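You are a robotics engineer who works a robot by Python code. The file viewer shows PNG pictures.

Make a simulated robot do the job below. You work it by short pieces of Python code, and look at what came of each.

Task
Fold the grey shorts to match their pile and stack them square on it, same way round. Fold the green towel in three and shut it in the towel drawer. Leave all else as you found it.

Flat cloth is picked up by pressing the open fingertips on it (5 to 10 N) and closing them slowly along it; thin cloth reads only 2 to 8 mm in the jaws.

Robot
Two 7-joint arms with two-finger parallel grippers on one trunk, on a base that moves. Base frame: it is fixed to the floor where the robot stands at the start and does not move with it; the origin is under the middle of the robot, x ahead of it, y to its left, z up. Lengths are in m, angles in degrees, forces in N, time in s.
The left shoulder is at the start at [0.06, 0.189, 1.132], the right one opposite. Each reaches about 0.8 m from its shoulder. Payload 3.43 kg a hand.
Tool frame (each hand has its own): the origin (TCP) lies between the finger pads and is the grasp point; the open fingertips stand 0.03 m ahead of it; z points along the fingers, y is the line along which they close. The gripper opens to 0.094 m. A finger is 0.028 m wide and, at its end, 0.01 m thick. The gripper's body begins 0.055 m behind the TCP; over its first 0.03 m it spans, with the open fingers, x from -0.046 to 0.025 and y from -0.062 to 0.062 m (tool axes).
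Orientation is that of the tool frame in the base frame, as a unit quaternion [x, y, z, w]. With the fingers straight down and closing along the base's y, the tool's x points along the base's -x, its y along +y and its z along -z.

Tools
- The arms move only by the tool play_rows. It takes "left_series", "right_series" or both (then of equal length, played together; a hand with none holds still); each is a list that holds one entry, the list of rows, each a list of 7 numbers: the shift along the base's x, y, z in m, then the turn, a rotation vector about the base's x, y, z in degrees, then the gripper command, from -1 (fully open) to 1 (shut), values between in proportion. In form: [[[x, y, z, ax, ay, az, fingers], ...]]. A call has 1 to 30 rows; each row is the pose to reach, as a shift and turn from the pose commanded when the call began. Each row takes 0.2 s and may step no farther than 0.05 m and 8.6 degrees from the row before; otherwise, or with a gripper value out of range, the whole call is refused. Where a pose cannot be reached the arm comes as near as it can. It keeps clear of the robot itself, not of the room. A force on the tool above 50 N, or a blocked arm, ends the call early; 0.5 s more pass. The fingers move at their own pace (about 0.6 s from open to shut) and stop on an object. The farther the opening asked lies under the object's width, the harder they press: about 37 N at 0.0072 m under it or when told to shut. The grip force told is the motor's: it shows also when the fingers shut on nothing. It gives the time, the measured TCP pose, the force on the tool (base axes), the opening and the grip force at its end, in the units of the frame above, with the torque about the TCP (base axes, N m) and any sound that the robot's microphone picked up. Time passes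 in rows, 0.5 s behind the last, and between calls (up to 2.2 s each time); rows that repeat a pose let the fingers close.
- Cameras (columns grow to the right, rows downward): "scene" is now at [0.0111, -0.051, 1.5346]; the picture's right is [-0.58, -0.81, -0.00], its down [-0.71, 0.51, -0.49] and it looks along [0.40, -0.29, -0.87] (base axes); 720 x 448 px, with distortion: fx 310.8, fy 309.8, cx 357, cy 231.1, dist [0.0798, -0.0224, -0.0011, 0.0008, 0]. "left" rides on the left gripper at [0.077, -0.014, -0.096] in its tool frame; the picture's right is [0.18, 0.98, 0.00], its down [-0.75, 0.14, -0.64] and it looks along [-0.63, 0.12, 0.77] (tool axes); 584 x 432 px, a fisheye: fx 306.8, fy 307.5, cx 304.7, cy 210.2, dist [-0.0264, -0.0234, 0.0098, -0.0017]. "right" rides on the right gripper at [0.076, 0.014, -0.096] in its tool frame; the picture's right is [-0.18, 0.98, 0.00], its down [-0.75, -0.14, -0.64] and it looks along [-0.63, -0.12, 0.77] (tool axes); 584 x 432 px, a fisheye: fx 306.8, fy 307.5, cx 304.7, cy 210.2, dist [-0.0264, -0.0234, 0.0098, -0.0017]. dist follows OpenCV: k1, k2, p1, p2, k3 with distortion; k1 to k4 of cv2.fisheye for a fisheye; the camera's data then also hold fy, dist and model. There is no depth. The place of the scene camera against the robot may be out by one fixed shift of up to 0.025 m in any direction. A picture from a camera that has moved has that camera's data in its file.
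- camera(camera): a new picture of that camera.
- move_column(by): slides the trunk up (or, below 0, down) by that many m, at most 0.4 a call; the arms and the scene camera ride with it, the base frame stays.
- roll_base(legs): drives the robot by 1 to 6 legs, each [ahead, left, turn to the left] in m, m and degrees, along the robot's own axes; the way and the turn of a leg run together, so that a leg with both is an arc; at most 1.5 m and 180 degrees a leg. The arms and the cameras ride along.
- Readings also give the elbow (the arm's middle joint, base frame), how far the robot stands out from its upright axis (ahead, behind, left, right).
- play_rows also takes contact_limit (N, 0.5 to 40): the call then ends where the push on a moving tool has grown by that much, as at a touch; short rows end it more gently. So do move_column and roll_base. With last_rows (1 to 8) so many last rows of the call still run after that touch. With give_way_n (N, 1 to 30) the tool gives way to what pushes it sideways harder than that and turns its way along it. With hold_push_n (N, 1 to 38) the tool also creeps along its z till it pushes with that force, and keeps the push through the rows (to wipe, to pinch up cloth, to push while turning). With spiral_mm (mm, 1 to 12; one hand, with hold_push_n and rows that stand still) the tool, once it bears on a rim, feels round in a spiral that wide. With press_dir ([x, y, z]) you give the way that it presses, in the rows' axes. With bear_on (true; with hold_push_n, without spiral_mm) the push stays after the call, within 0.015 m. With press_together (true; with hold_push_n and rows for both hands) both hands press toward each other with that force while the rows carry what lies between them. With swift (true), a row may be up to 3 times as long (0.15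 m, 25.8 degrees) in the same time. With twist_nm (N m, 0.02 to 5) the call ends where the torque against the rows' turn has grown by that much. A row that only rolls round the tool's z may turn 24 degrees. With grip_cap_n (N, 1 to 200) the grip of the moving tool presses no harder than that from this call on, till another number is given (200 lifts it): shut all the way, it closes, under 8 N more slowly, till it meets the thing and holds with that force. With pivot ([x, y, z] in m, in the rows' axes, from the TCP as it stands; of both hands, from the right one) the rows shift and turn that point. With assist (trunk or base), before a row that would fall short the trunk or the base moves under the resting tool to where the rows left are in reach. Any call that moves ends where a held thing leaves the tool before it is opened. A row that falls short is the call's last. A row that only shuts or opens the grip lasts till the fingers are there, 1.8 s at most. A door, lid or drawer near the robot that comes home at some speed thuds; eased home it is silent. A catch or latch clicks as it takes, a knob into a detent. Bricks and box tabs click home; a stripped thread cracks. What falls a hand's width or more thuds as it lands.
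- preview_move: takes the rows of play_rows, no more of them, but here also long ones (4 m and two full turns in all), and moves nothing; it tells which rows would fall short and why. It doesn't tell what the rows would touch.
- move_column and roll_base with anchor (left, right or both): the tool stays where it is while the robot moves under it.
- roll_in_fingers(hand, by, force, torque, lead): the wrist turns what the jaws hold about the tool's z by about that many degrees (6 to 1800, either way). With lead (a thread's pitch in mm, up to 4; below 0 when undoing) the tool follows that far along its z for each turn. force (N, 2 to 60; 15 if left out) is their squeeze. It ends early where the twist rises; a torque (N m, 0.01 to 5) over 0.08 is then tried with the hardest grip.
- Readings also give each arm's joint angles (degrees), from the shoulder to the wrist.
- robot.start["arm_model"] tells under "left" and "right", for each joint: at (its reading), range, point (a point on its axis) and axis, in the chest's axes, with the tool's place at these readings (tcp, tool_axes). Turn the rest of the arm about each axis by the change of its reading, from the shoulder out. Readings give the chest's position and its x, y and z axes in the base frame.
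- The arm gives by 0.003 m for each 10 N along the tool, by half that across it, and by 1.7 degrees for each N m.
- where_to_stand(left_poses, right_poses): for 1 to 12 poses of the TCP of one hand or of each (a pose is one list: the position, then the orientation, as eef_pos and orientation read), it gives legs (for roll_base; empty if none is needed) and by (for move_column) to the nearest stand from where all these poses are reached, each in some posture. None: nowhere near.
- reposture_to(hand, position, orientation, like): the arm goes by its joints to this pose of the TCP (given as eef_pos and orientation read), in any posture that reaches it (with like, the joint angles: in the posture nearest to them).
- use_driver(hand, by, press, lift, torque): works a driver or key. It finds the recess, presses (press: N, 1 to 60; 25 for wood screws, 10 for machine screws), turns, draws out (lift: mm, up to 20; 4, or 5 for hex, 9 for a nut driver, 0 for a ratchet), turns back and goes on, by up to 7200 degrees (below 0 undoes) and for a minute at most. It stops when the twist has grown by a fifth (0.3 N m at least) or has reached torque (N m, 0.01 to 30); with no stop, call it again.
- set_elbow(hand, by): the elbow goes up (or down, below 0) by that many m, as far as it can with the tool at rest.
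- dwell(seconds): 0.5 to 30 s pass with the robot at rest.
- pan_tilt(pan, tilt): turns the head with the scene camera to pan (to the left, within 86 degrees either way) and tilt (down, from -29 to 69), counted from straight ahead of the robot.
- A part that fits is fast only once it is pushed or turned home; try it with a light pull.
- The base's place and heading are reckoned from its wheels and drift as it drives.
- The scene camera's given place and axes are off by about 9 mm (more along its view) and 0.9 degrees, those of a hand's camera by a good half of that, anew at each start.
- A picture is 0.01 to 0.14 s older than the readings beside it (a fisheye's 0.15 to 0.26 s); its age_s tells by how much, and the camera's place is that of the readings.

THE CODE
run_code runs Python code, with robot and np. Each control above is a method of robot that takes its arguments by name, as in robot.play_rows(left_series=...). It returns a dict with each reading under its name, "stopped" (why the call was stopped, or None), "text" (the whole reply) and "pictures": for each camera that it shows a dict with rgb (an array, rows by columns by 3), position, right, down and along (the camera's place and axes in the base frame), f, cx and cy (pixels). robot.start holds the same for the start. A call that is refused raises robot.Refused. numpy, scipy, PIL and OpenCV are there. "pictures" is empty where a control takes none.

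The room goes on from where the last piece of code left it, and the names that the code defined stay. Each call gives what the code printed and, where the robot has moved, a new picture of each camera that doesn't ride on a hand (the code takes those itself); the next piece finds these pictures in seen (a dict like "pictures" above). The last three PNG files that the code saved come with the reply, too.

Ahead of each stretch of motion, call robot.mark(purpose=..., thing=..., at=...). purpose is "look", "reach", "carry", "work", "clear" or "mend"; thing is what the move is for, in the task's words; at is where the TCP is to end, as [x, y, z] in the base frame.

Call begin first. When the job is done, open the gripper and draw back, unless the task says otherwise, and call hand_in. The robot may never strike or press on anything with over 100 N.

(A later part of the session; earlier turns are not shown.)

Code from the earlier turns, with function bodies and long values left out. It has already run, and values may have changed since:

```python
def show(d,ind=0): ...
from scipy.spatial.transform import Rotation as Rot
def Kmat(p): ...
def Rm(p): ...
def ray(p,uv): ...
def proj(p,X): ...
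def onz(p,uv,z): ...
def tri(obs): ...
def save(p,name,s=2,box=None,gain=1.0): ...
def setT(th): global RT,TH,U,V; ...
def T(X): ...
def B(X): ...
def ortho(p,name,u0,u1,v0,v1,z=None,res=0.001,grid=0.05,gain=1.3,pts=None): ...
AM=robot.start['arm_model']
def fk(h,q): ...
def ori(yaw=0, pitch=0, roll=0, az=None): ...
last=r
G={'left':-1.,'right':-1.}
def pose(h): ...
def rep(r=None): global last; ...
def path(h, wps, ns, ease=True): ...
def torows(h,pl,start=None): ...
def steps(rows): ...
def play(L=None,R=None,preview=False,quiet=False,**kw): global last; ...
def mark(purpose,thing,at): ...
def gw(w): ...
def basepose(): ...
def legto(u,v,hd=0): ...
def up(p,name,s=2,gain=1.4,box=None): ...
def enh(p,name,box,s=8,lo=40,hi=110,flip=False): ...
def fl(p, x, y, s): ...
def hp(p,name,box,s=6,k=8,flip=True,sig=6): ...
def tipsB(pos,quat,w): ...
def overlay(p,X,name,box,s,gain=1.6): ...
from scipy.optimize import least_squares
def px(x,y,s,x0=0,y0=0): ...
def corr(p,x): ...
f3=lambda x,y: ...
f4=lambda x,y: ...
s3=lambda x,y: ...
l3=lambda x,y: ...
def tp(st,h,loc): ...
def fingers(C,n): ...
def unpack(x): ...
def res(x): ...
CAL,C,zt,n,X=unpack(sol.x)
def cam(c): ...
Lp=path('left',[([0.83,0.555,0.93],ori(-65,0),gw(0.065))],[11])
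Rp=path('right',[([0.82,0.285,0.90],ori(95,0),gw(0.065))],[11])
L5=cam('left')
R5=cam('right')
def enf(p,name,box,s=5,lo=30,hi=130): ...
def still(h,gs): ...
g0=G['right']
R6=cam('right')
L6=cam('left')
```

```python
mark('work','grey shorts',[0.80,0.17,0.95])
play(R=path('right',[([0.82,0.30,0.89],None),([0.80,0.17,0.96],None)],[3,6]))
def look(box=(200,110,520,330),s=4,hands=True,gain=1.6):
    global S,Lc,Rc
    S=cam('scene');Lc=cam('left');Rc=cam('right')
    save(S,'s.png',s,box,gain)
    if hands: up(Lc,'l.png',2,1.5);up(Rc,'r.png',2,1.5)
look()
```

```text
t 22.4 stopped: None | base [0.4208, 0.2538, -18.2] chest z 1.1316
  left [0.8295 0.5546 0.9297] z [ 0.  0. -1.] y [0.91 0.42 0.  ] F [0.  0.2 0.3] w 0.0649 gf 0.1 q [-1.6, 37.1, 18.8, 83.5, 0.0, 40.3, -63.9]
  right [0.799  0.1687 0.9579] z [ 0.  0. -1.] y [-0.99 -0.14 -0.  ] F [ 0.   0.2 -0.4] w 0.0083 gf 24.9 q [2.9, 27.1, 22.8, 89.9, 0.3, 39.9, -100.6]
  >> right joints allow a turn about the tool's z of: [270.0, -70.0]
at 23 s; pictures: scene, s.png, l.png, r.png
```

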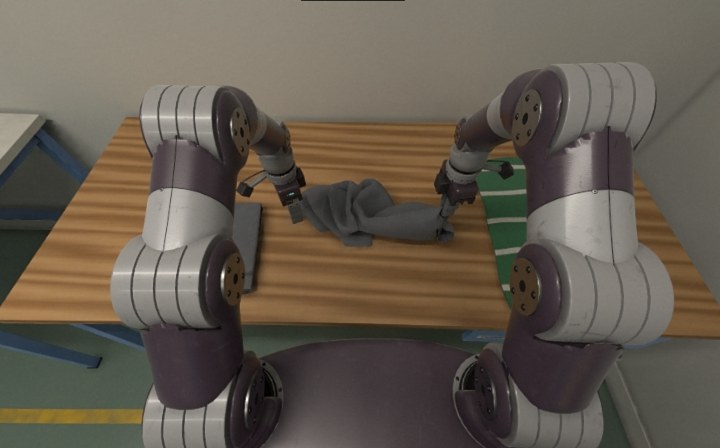

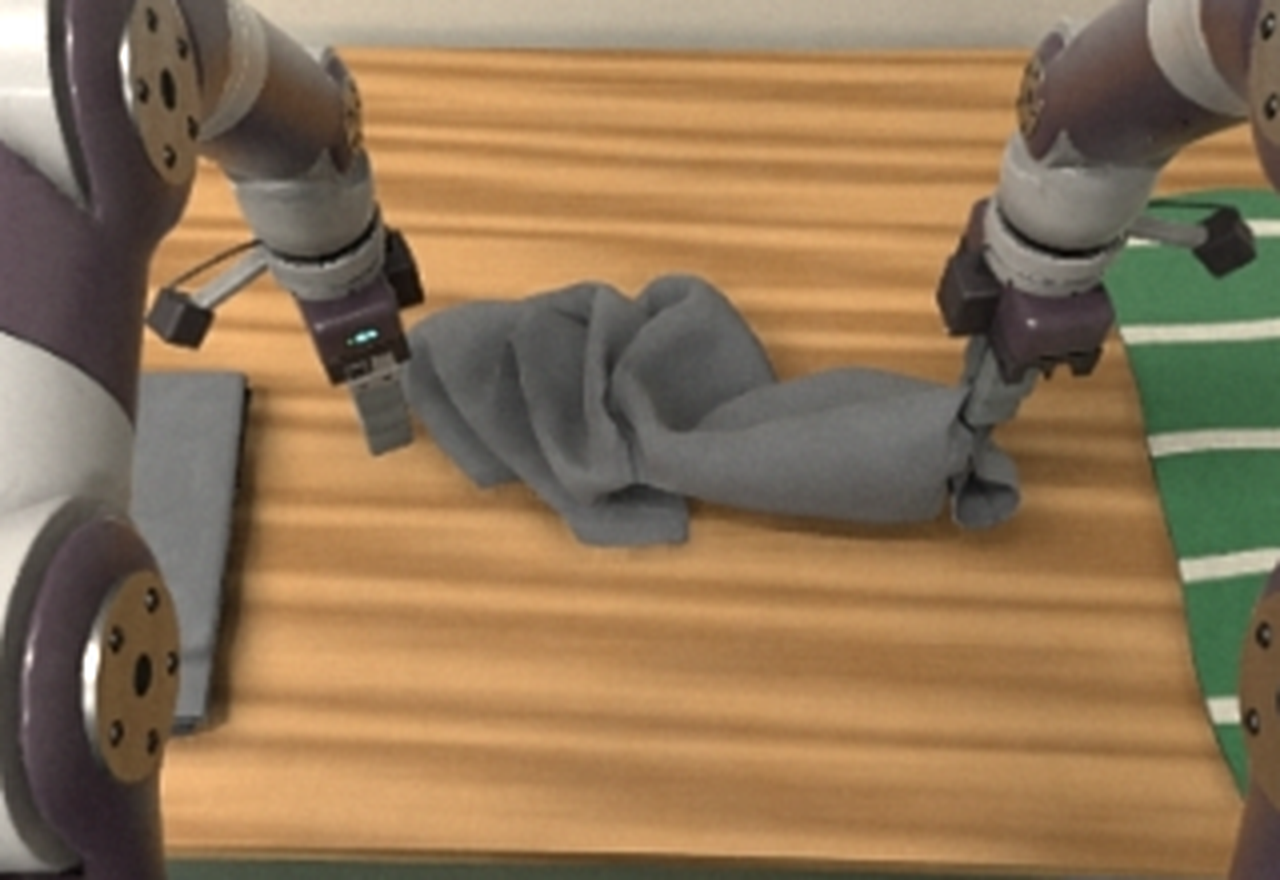

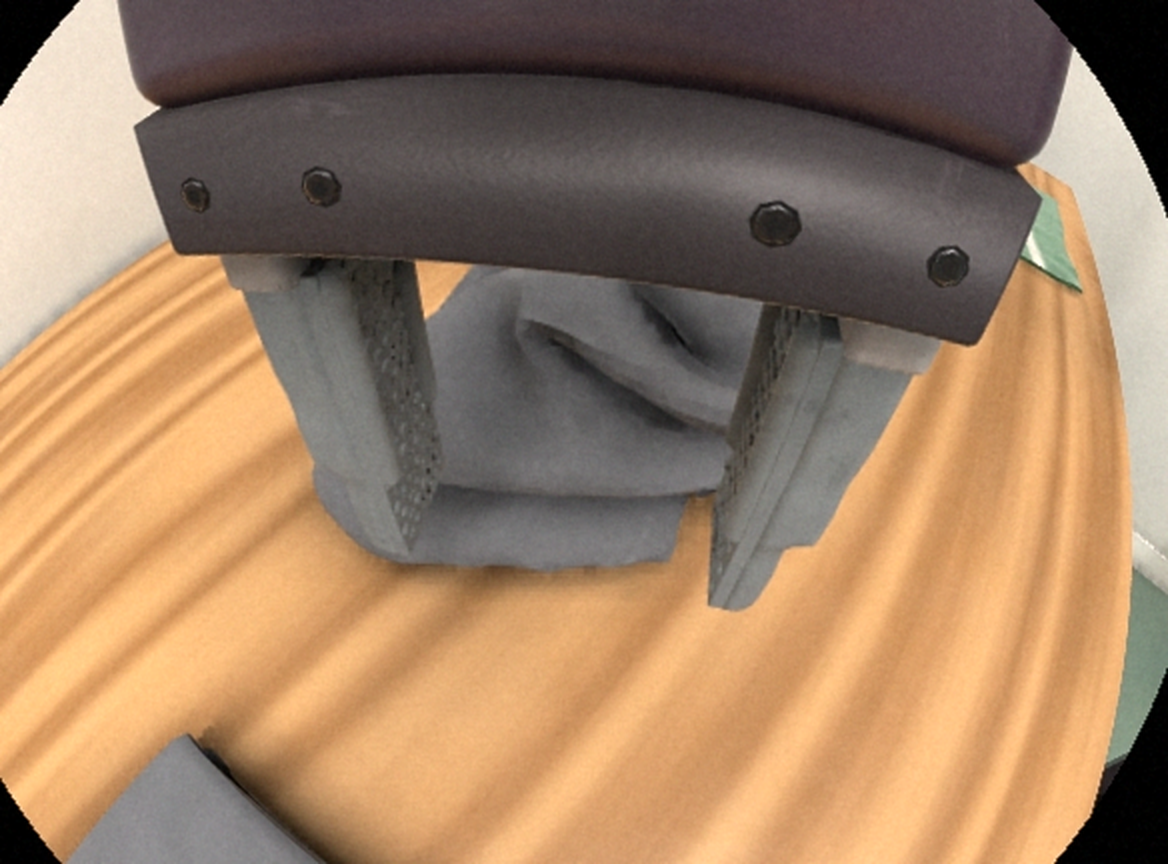

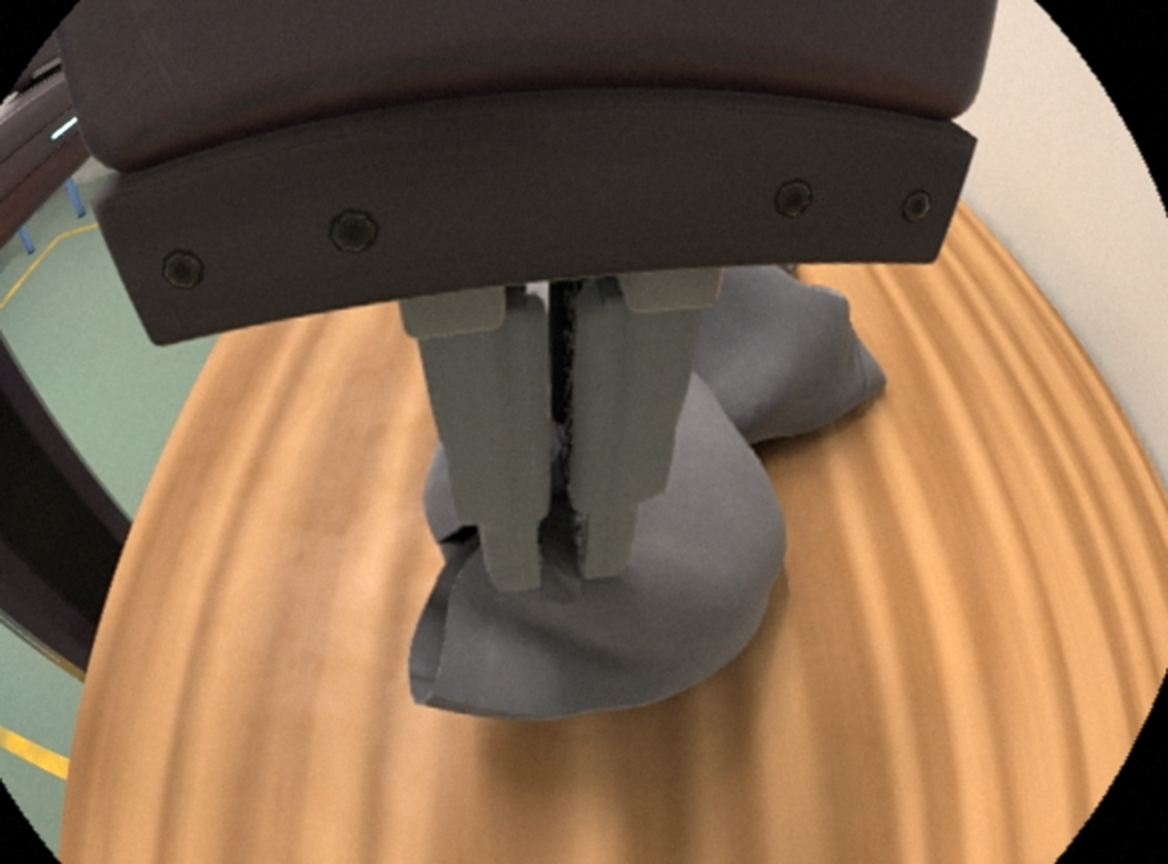

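```python
def pinch(hs,push=7,n=7,pre=3):
    a={}
    for h in hs:
        g0=G[h];a['L' if h=='left' else 'R']=still(h,[g0]*pre+list(np.linspace(g0,1,n+1)[1:])+[1])
    return play(**a,hold_push_n=push)
mark('reach','grey shorts',[0.837,0.492,0.835])
play(L=path('left',[([0.835,0.502,0.875],ori(-57),gw(0.058)),([0.837,0.492,0.841],None)],[3,2]))
mark('work','grey shorts',[0.837,0.492,0.833])
pinch(['left'])
look()
```

```text
t 24.1 stopped: None | base [0.4208, 0.2538, -18.2] chest z 1.1316
  left [0.8369 0.4919 0.8416] z [-0. -0. -1.] y [ 0.84  0.55 -0.  ] F [0.1 0.6 1.2] w 0.057 gf 0.1 q [-9.2, 50.3, 20.6, 75.1, 0.0, 34.2, -48.0]
  right [0.7987 0.1685 0.9579] z [ 0.  0. -1.] y [-0.99 -0.14 -0.  ] F [-0.2  0.3 -0.7] w 0.0083 gf 24.5 q [2.8, 27.1, 22.9, 90.0, 0.2, 39.9, -100.5]
  >> left joints allow a turn about the tool's z of: [120.0, -220.0]
t 27.7 stopped: None | base [0.4208, 0.2538, -18.2] chest z 1.1317
  left [0.8385 0.4909 0.8387] z [-0.  0. -1.] y [0.84 0.54 0.  ] F [1.1 0.4 8.2] w 0.0061 gf 30.6 q [-9.4, 51.0, 20.6, 74.4, -0.4, 34.0, -47.7]
  right [0.7993 0.168  0.958 ] z [ 0.  0. -1.] y [-0.99 -0.14 -0.  ] F [-0.1  0.1 -0.7] w 0.0082 gf 24.5 q [2.9, 27.3, 22.8, 89.8, 0.2, 40.0, -100.5]
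  >> left joints allow a turn about the tool's z of: [120.0, -220.0]
at 28 s; pictures: scene, s.png, l.png, r.png
```

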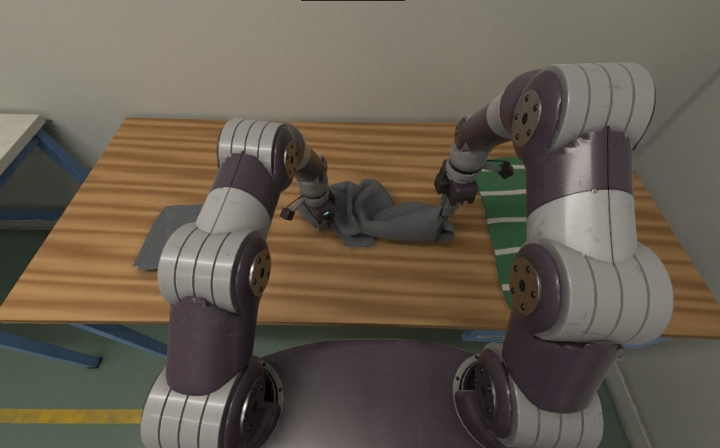

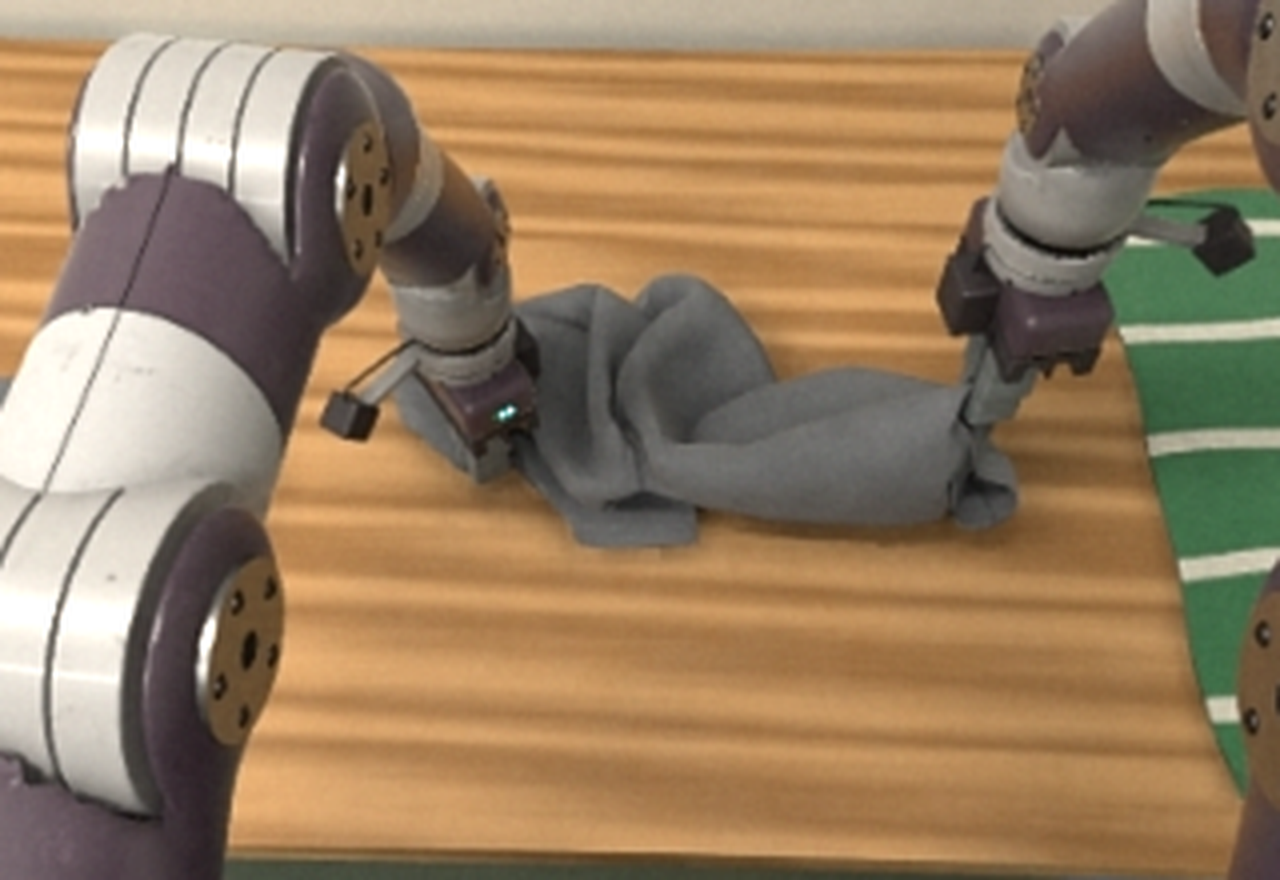

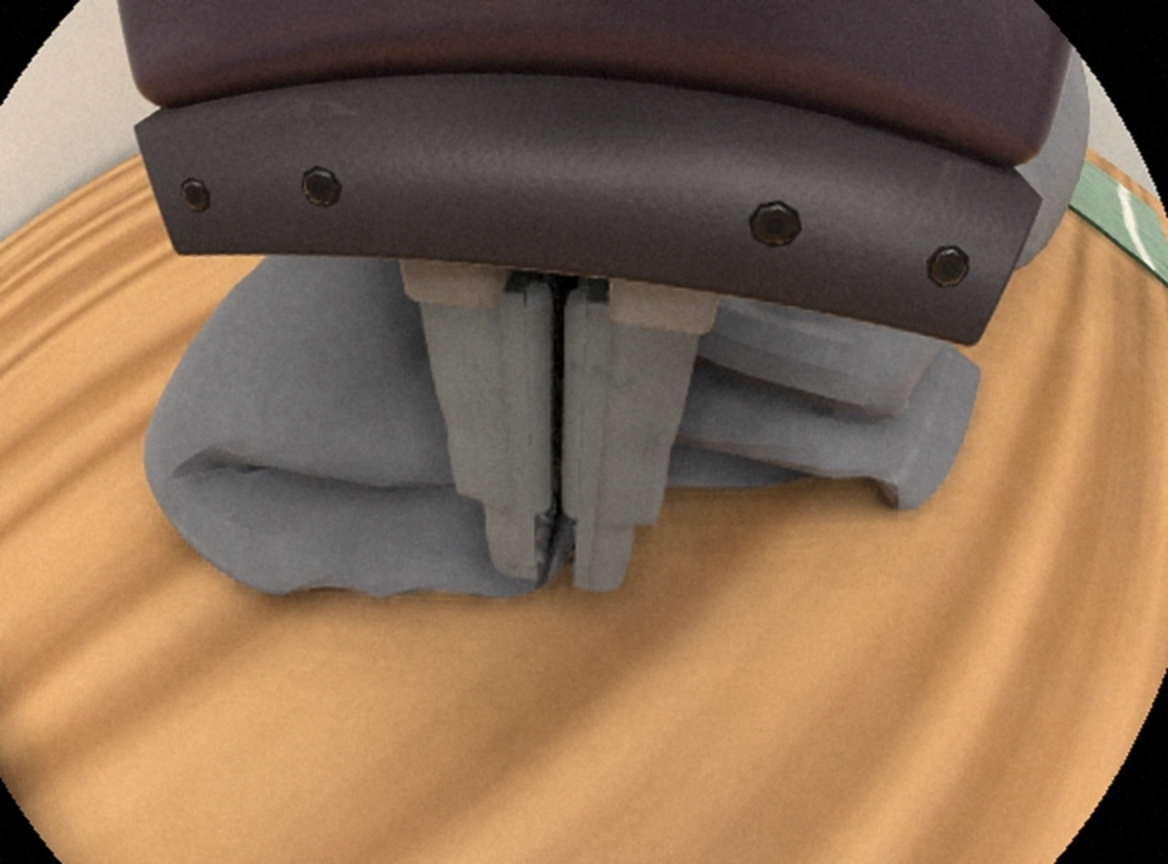

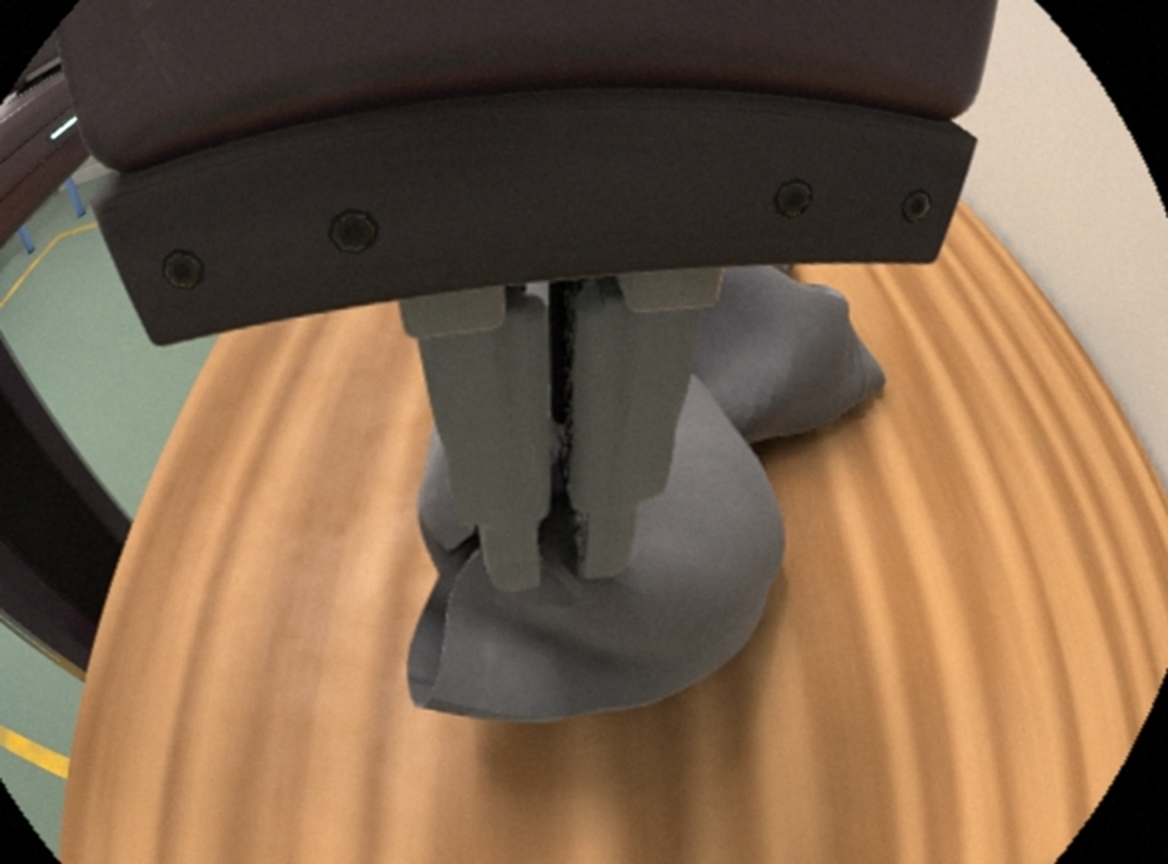

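```python
Lp=path('left',[([0.83,0.505,0.92],None),([0.80,0.545,1.09],ori(-85,25,az=0))],[3,6])
Rp=path('right',[([0.80,0.16,0.99],None),([0.80,0.135,1.09],ori(90,25,az=0))],[3,6])
play(Lp,Rp,preview=True)
mark('work','grey shorts',[0.80,0.545,1.37])
play(Lp,Rp)
rep(robot.move_column(by=0.28))
look((120,60,620,400),2.6)
```

```text
steps [(np.float64(0.0307), np.float64(6.21)), (np.float64(0.0206), np.float64(4.36))] 9 every row is in reach
t 30.8 stopped: None | base [0.4208, 0.2538, -18.2] chest z 1.1317
  left [0.7981 0.5459 1.0871] z [ 0.42 -0.   -0.91] y [0.91 0.09 0.42] F [-0.1 -0.3 -0.8] w 0.0036 gf 36.9 q [-3.4, 3.5, 20.1, 106.6, -2.9, 25.3, -79.3]
  right [0.8003 0.1363 1.09  ] z [ 0.42 -0.   -0.91] y [-0.91 -0.   -0.42] F [ 0.3  0.1 -0.8] w 0.0085 gf 25.7 q [8.8, 2.1, 22.6, 104.5, 7.7, 26.0, -104.7]
  >> left joints allow a turn about the tool's z of: [90.0, -250.0]
  >> right joints allow a turn about the tool's z of: [270.0, -60.0]
t 34.5 stopped: None | base [0.4208, 0.2538, -18.2] chest z 1.4124
  left [0.7984 0.5464 1.3661] z [ 0.42 -0.   -0.91] y [0.91 0.09 0.42] F [-0.6 -0.5 -1.1] w 0.0036 gf 37.0 q [-3.4, 3.7, 20.0, 106.8, -2.9, 24.9, -79.4]
  right [0.8012 0.1353 1.3689] z [ 0.42 -0.   -0.91] y [-0.91 -0.   -0.42] F [-0.1  0.5 -0.8] w 0.0085 gf 26.2 q [8.9, 2.7, 22.1, 104.8, 7.9, 25.7, -105.0]
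at 35 s; pictures: scene, s.png, l.png, r.png
```

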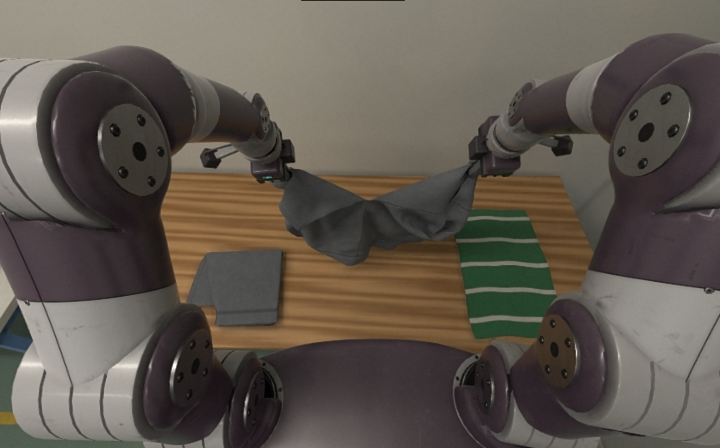

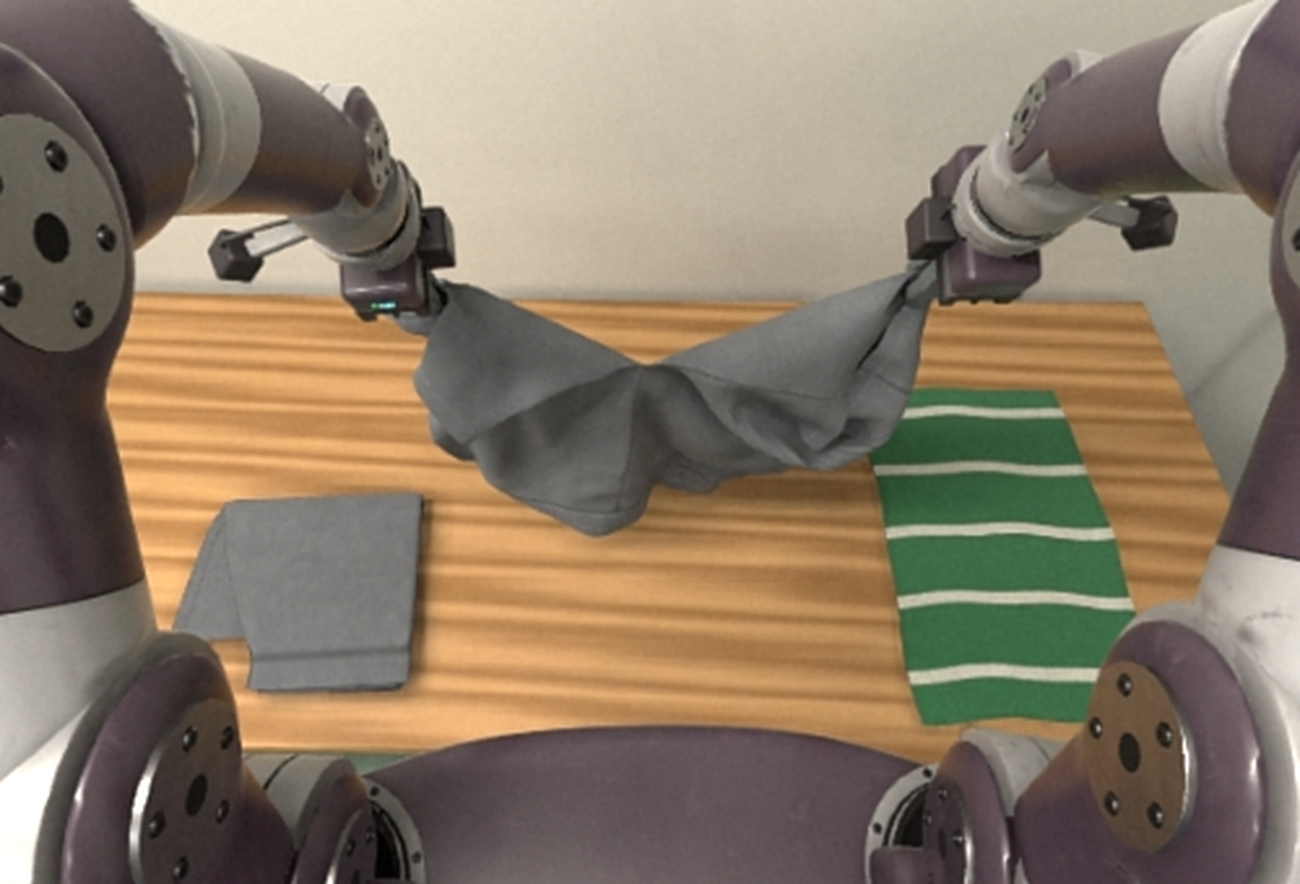

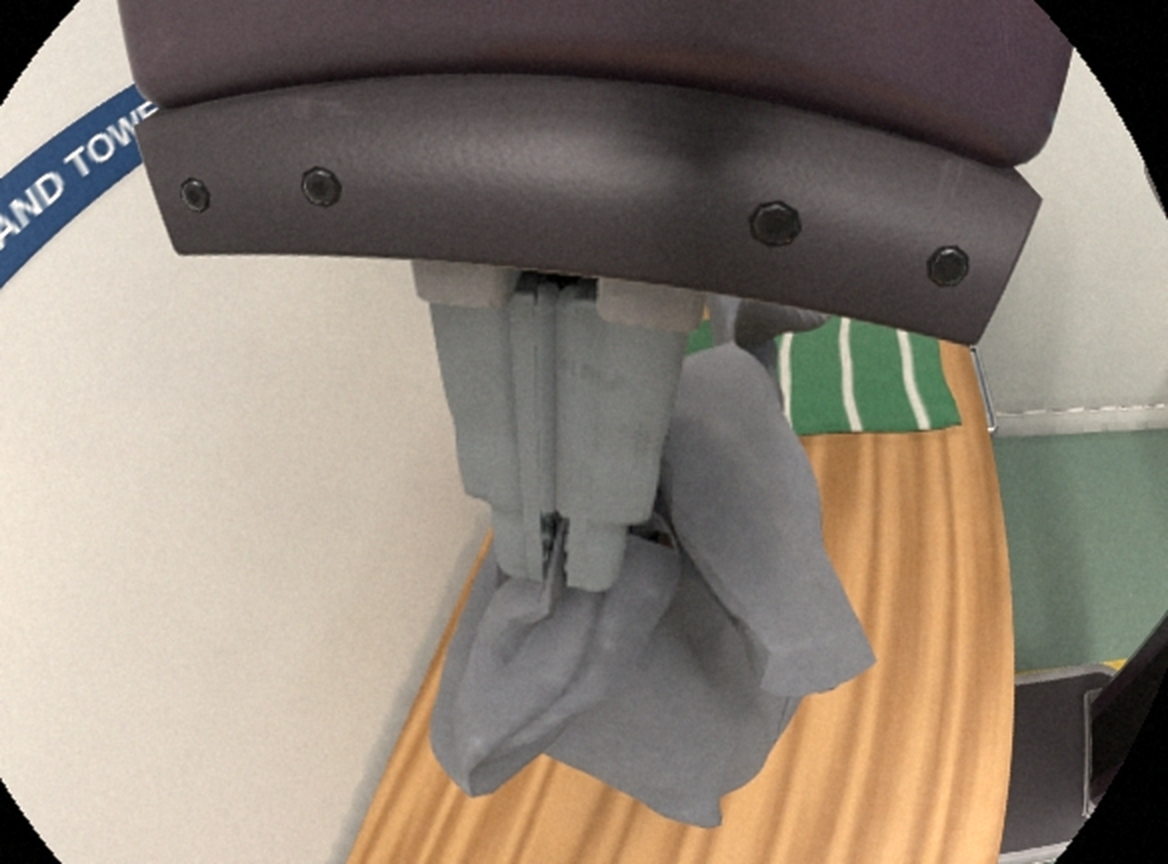

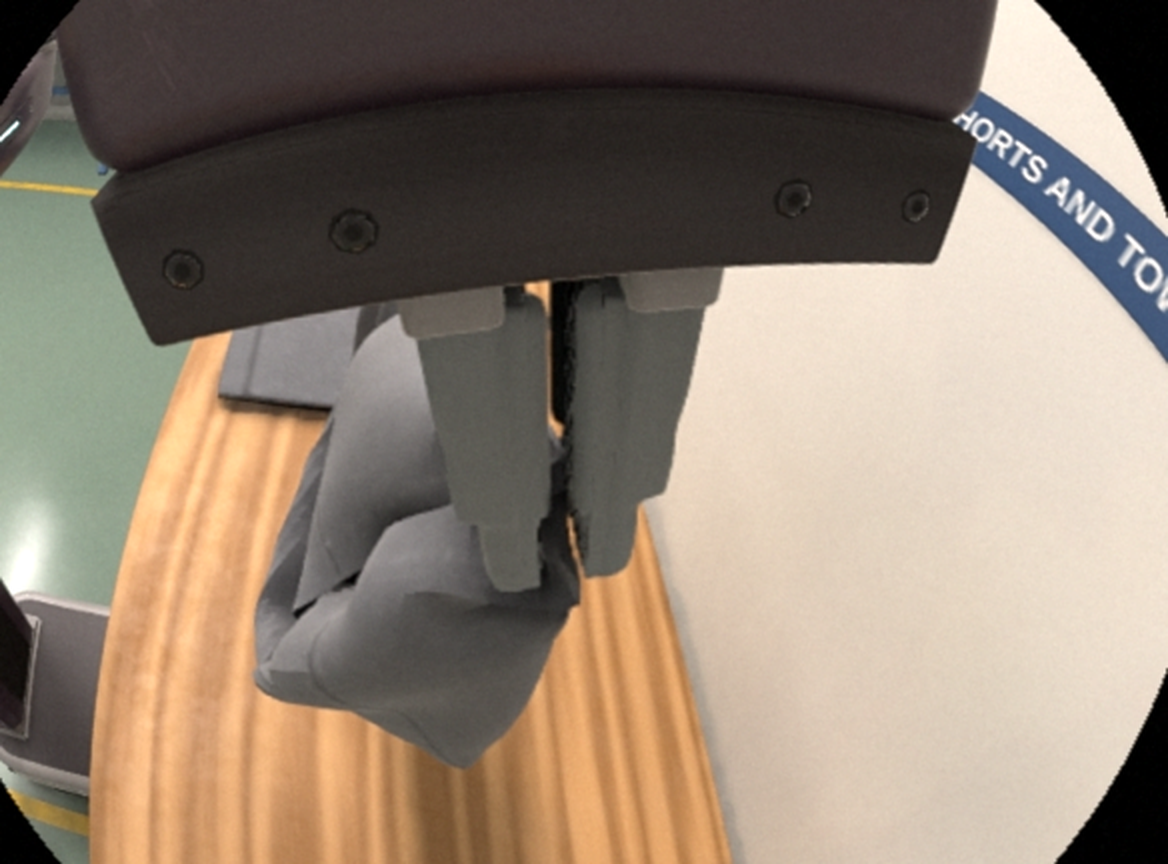

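```python
S7,L7,R7=S,Lc,Rc
enh(S,'a.png',(265,150,490,280),6.5,25,115)
enf(Lc,'b.png',(200,140,450,425),4,30,120)
enf(Rc,'c.png',(110,140,320,400),4,20,120)
```

```text
at 35 s; pictures: a.png, b.png, c.png
```

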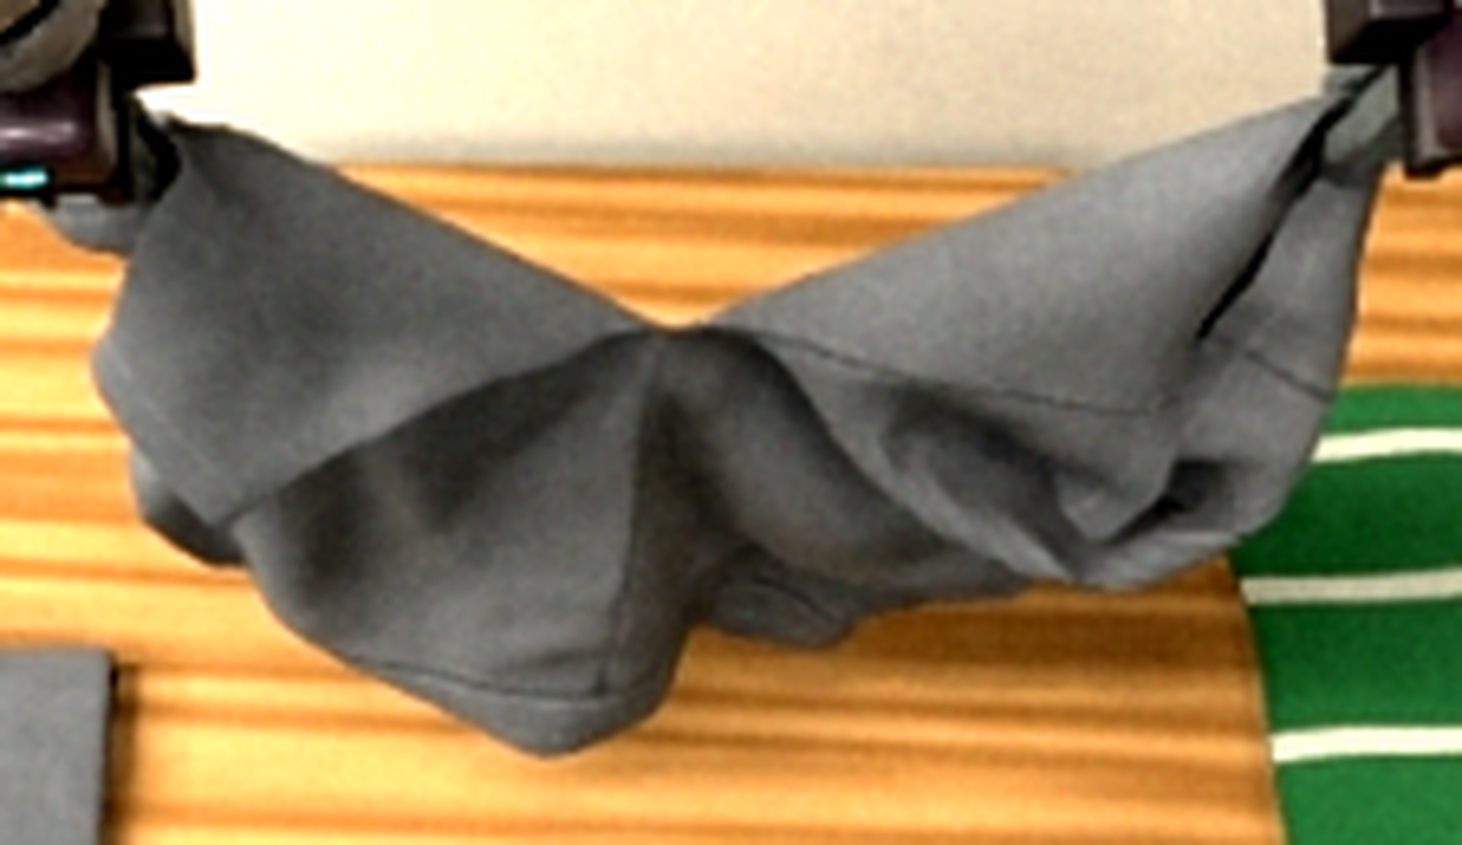

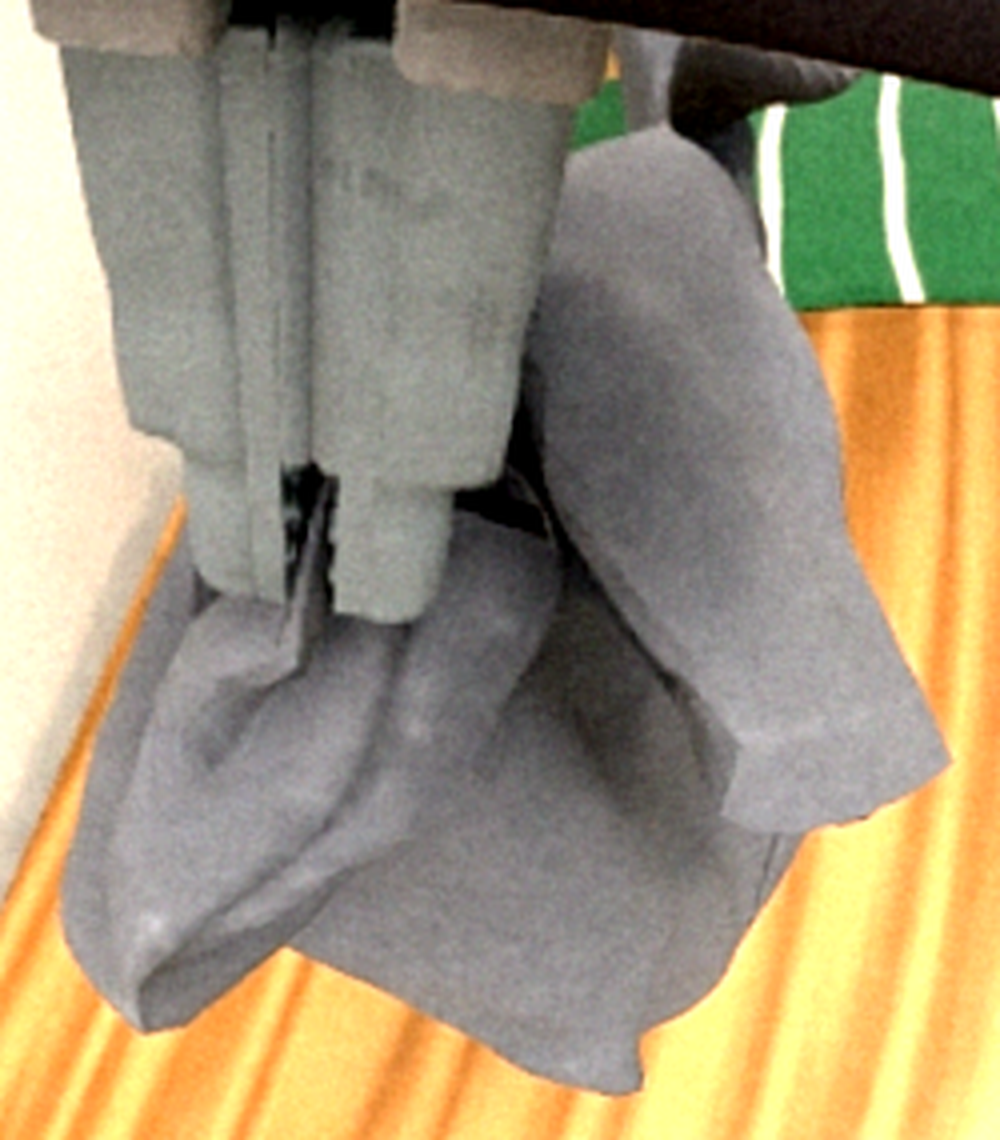

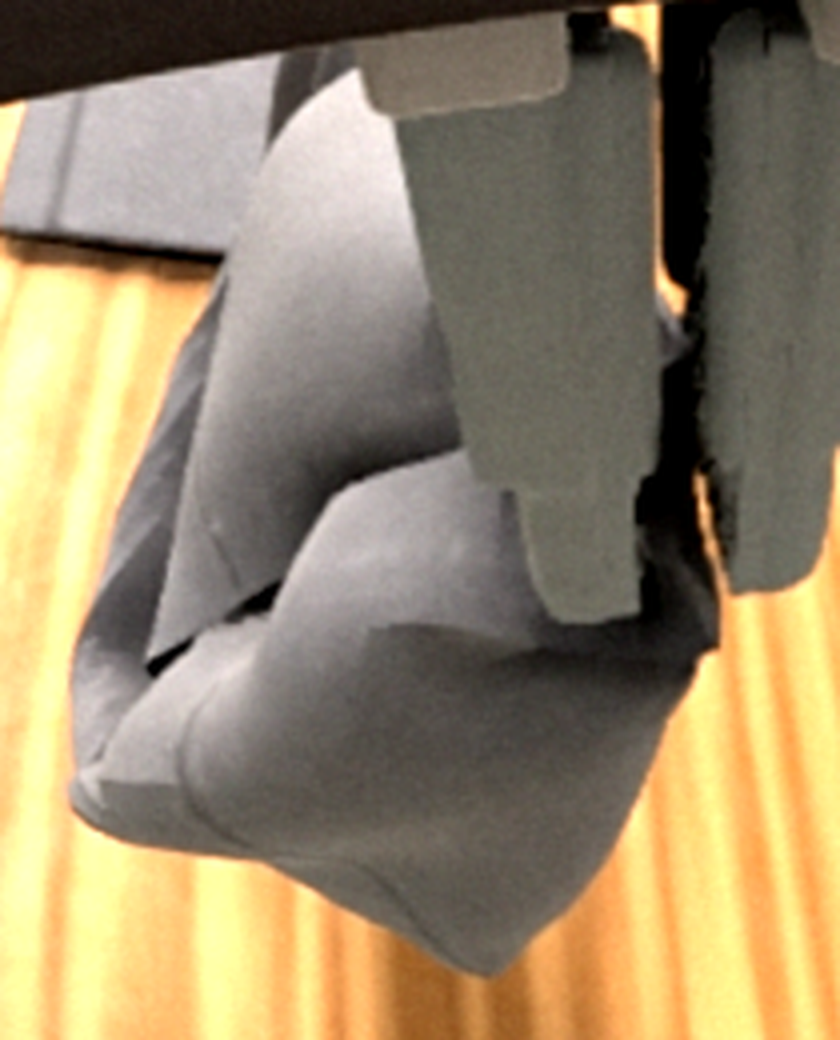

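```python
print('column',[ (z,T(onz(R7,[fl(R7,40,620,2),fl(R7,27,735,2),fl(R7,108,617,2)],z)).round(3).tolist()) for z in (0.2,0.3)])
print('chest',[(z,T(onz(S7,[(365,340)],z)).round(3)) for z in (1.25,1.32)])
Lx=lambda x,y:fl(L7,200*4+x,140*4+y,4);Rx=lambda x,y:fl(R7,110*4+x,140*4+y,4);Sx=lambda x,y:px(x,y,6.5,265,150)
for nm,o in [('L inseam hem',[(L7,Lx(948,765)),(S7,Sx(215,527))]),('centre waist',[(L7,Lx(775,840)),(S7,Sx(605,690))]),('R inseam hem',[(R7,Rx(150,665)),(S7,Sx(1100,545))]),('low',[(L7,Lx(635,1090)),(S7,Sx(545,755))])]:
    X,e=tri(o);print(nm,T(X),e)
def ik(h,p,R,bu,bv,cz,q0=None,hd=0):
    Rz=Rot.from_euler('z',-hd,degrees=True)
    pc=Rz.apply(np.array(p)-[bu,bv,cz]);Rc=(Rz*R).as_matrix();lo,hi=np.array(AM[h]['range']).T
    q0=np.array(last[h+'_joint angles'] if q0 is None else q0,float)
    def f(q):
        a,b,_=fk(h,q);return np.r_[(a-pc)*1000,Rot.from_matrix(b@Rc.T).as_rotvec(degrees=True)*3,(q-q0)*0.003]
    s=least_squares(f,np.clip(q0,lo+3.1,hi-3.1),bounds=(lo+3,hi-3),max_nfev=60)
    return s.x,np.linalg.norm(s.fun[:6])
for bu in (0.32,0.40):
  for cz in (1.41,1.3,1.2,1.13):
    o=[]
    for (u,z) in [(0.68,1.33),(0.78,1.22),(0.88,1.10),(0.98,0.98),(1.06,0.87)]:
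        o.append([pt for pt in (0,15,30,45,60,75) if ik('left',[u,0.525,z],ori(-85,pt,az=0),bu,0.375,cz)[1]<2])
    print(bu,cz,o)
```

```text
column [(0.2, [[0.217, 0.516, 0.2], [0.219, 0.255, 0.2], [0.388, 0.558, 0.2]]), (0.3, [[0.26, 0.479, 0.3], [0.261, 0.24, 0.3], [0.417, 0.518, 0.3]])]
chest [(1.25, array([[0.48 , 0.375, 1.25 ]])), (1.32, array([[0.464, 0.376, 1.32 ]]))]
L inseam hem [0.7391 0.527  1.222 ] [0.0001, 0.0001]
centre waist [0.8287 0.4053 0.8851] [0.0247, 0.0247]
R inseam hem [0.7635 0.1923 1.162 ] [0.0014, 0.0014]
low [0.9454 0.4718 0.5568] [0.0471, 0.0471]
0.32 1.41 [[0, 15, 30, 75], [0, 15, 30, 45, 60, 75], [0, 15, 30, 45, 60, 75], [30, 45, 60, 75], []]
0.32 1.3 [[15, 30], [0, 15, 30, 45, 60, 75], [0, 15, 30, 45, 60, 75], [15, 30, 45, 60, 75], []]
0.32 1.2 [[30, 45], [15, 30, 45, 60, 75], [15, 30, 45, 60, 75], [15, 30, 45, 60, 75], [45, 60, 75]]
0.32 1.13 [[45], [30, 45, 60, 75], [15, 30, 45, 60, 75], [15, 30, 45, 60, 75], [30, 60, 75]]
0.4 1.41 [[0], [0, 15, 30, 45, 60, 75], [0, 15, 30, 45, 60, 75], [0, 15, 30, 45, 60, 75], []]
0.4 1.3 [[15], [0, 15, 30, 45, 60, 75], [0, 15, 30, 45, 60, 75], [0, 15, 30, 45, 60, 75], [30, 45, 60, 75]]
0.4 1.2 [[], [15, 30, 45], [0, 15, 30, 45, 60, 75], [0, 15, 30, 45, 60, 75], [15, 30, 45, 60, 75]]
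0.4 1.13 [[], [30, 45], [15, 30, 45, 60, 75], [15, 30, 45, 60, 75], [15, 30, 45, 60, 75]]
at 35 s; pictures: none, as the robot has not moved
```

```python
vL,vR=0.52,0.165
Lp=path('left',[([0.665,vL,1.345],ori(-88,28,az=0))],[7]);Rp=path('right',[([0.665,vR,1.345],ori(90,28,az=0))],[7])
play(Lp,Rp,preview=True)
for cz in (1.25,1.22,1.2):
    print(cz,[round(ik('left',[u,vL,z],ori(-88,pt,az=0),0.318,0.375,cz)[1],1) for u,z,pt in [(0.665,1.345,28),(0.665,1.345,35),(1.03,0.92,35),(1.05,0.9,42)]],[round(ik('right',[u,vR,z],ori(90,pt,az=0),0.318,0.375,cz)[1],1) for u,z,pt in [(0.665,1.345,28),(0.665,1.345,35),(1.03,0.92,35),(1.05,0.9,42)]])
```

```text
steps [(np.float64(0.0197), np.float64(0.66)), (np.float64(0.0202), np.float64(0.43))] 7 every row is in reach
1.25 [np.float64(0.0), np.float64(0.0), np.float64(0.0), np.float64(6.0)] [np.float64(0.0), np.float64(0.0), np.float64(0.0), np.float64(0.0)]
1.22 [np.float64(4.8), np.float64(0.0), np.float64(0.0), np.float64(5.4)] [np.float64(3.6), np.float64(0.0), np.float64(0.0), np.float64(0.0)]
1.2 [np.float64(13.9), np.float64(0.0), np.float64(0.0), np.float64(5.7)] [np.float64(12.9), np.float64(0.0), np.float64(0.0), np.float64(0.0)]
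at 37 s; pictures: scene
```

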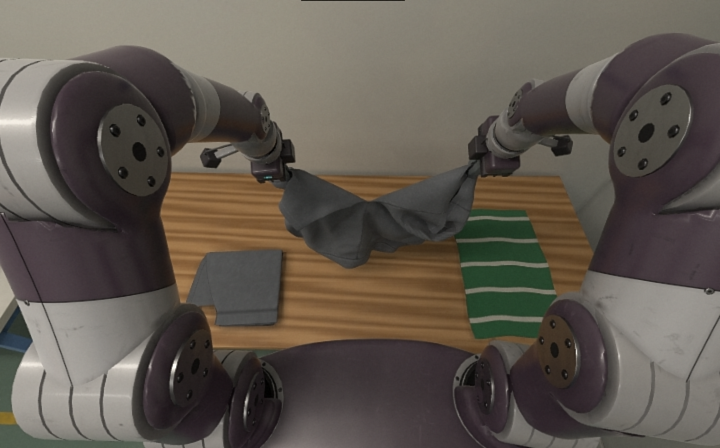

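```python
mark('work','grey shorts',[0.665,vL,1.345])
play(Lp,Rp)
rep(robot.move_column(by=-0.17,anchor='both'))
Lp=path('left',[([0.68,vL,1.30],None),([0.86,vL,1.11],ori(-88,32,az=0)),([1.03,vL,0.935],ori(-88,38,az=0))],[2,7,8])
Rp=path('right',[([0.68,vR,1.30],None),([0.86,vR,1.11],ori(90,32,az=0)),([1.03,vR,0.935],ori(90,38,az=0))],[2,7,8])
play(Lp,Rp,preview=True)
mark('work','grey shorts',[1.03,vL,0.935])
play(Lp,Rp)
look((220,110,520,340),4)
```

```text
t 38.9 stopped: None | base [0.4208, 0.2538, -18.2] chest z 1.4144
  left [0.6637 0.5193 1.3462] z [ 0.47  0.   -0.88] y [0.88 0.04 0.47] F [-0.5 -0.1 -1.3] w 0.0036 gf 37.3 q [-13.5, -18.1, 24.1, 136.1, -30.0, 12.3, -46.7]
  right [0.6633 0.1651 1.3459] z [ 0.47  0.   -0.88] y [-0.88  0.   -0.47] F [ 0.3  0.1 -1. ] w 0.0087 gf 26.1 q [6.8, -18.0, 22.1, 138.6, 18.1, 9.9, -113.4]
  >> left joints allow a turn about the tool's z of: [130.0, -220.0]
  >> right joints allow a turn about the tool's z of: [290.0, -60.0]
t 42.2 stopped: None | base [0.4208, 0.2538, -18.2] chest z 1.2414
  left [0.6632 0.5196 1.347 ] z [ 0.47 -0.   -0.88] y [0.88 0.04 0.47] F [-0.1  0.2 -1.6] w 0.0036 gf 36.6 q [-13.4, -17.7, -4.7, 124.9, -7.8, 50.5, -71.3]
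  right [0.6628 0.165  1.347 ] z [ 0.47  0.   -0.88] y [-0.88  0.   -0.47] F [ 0.1  0.  -1.1] w 0.0087 gf 26.3 q [6.9, -17.9, -6.7, 126.9, 4.1, 50.0, -98.2]
steps [(np.float64(0.0414), np.float64(0.75)), (np.float64(0.0413), np.float64(0.75))] 17 every row is in reach
t 46.4 stopped: None | base [0.4207, 0.2538, -18.2] chest z 1.2427
  left [1.032  0.5208 0.9334] z [ 0.61  0.   -0.79] y [0.79 0.03 0.61] F [-0.1  0.3 -0.2] w 0.0034 gf 36.8 q [-5.1, 76.9, 3.5, 56.6, -30.9, 5.8, -53.7]
  right [1.032  0.1662 0.9341] z [ 0.61 -0.   -0.79] y [-0.79 -0.   -0.61] F [ 0.5 -0.2 -0.2] w 0.0087 gf 25.9 q [2.5, 74.8, 6.5, 56.2, 14.4, 4.6, -106.2]
  >> left joints allow a turn about the tool's z of: [120.0, -250.0]
  >> right joints allow a turn about the tool's z of: [290.0, -70.0]
at 47 s; pictures: scene, s.png, l.png, r.png
```

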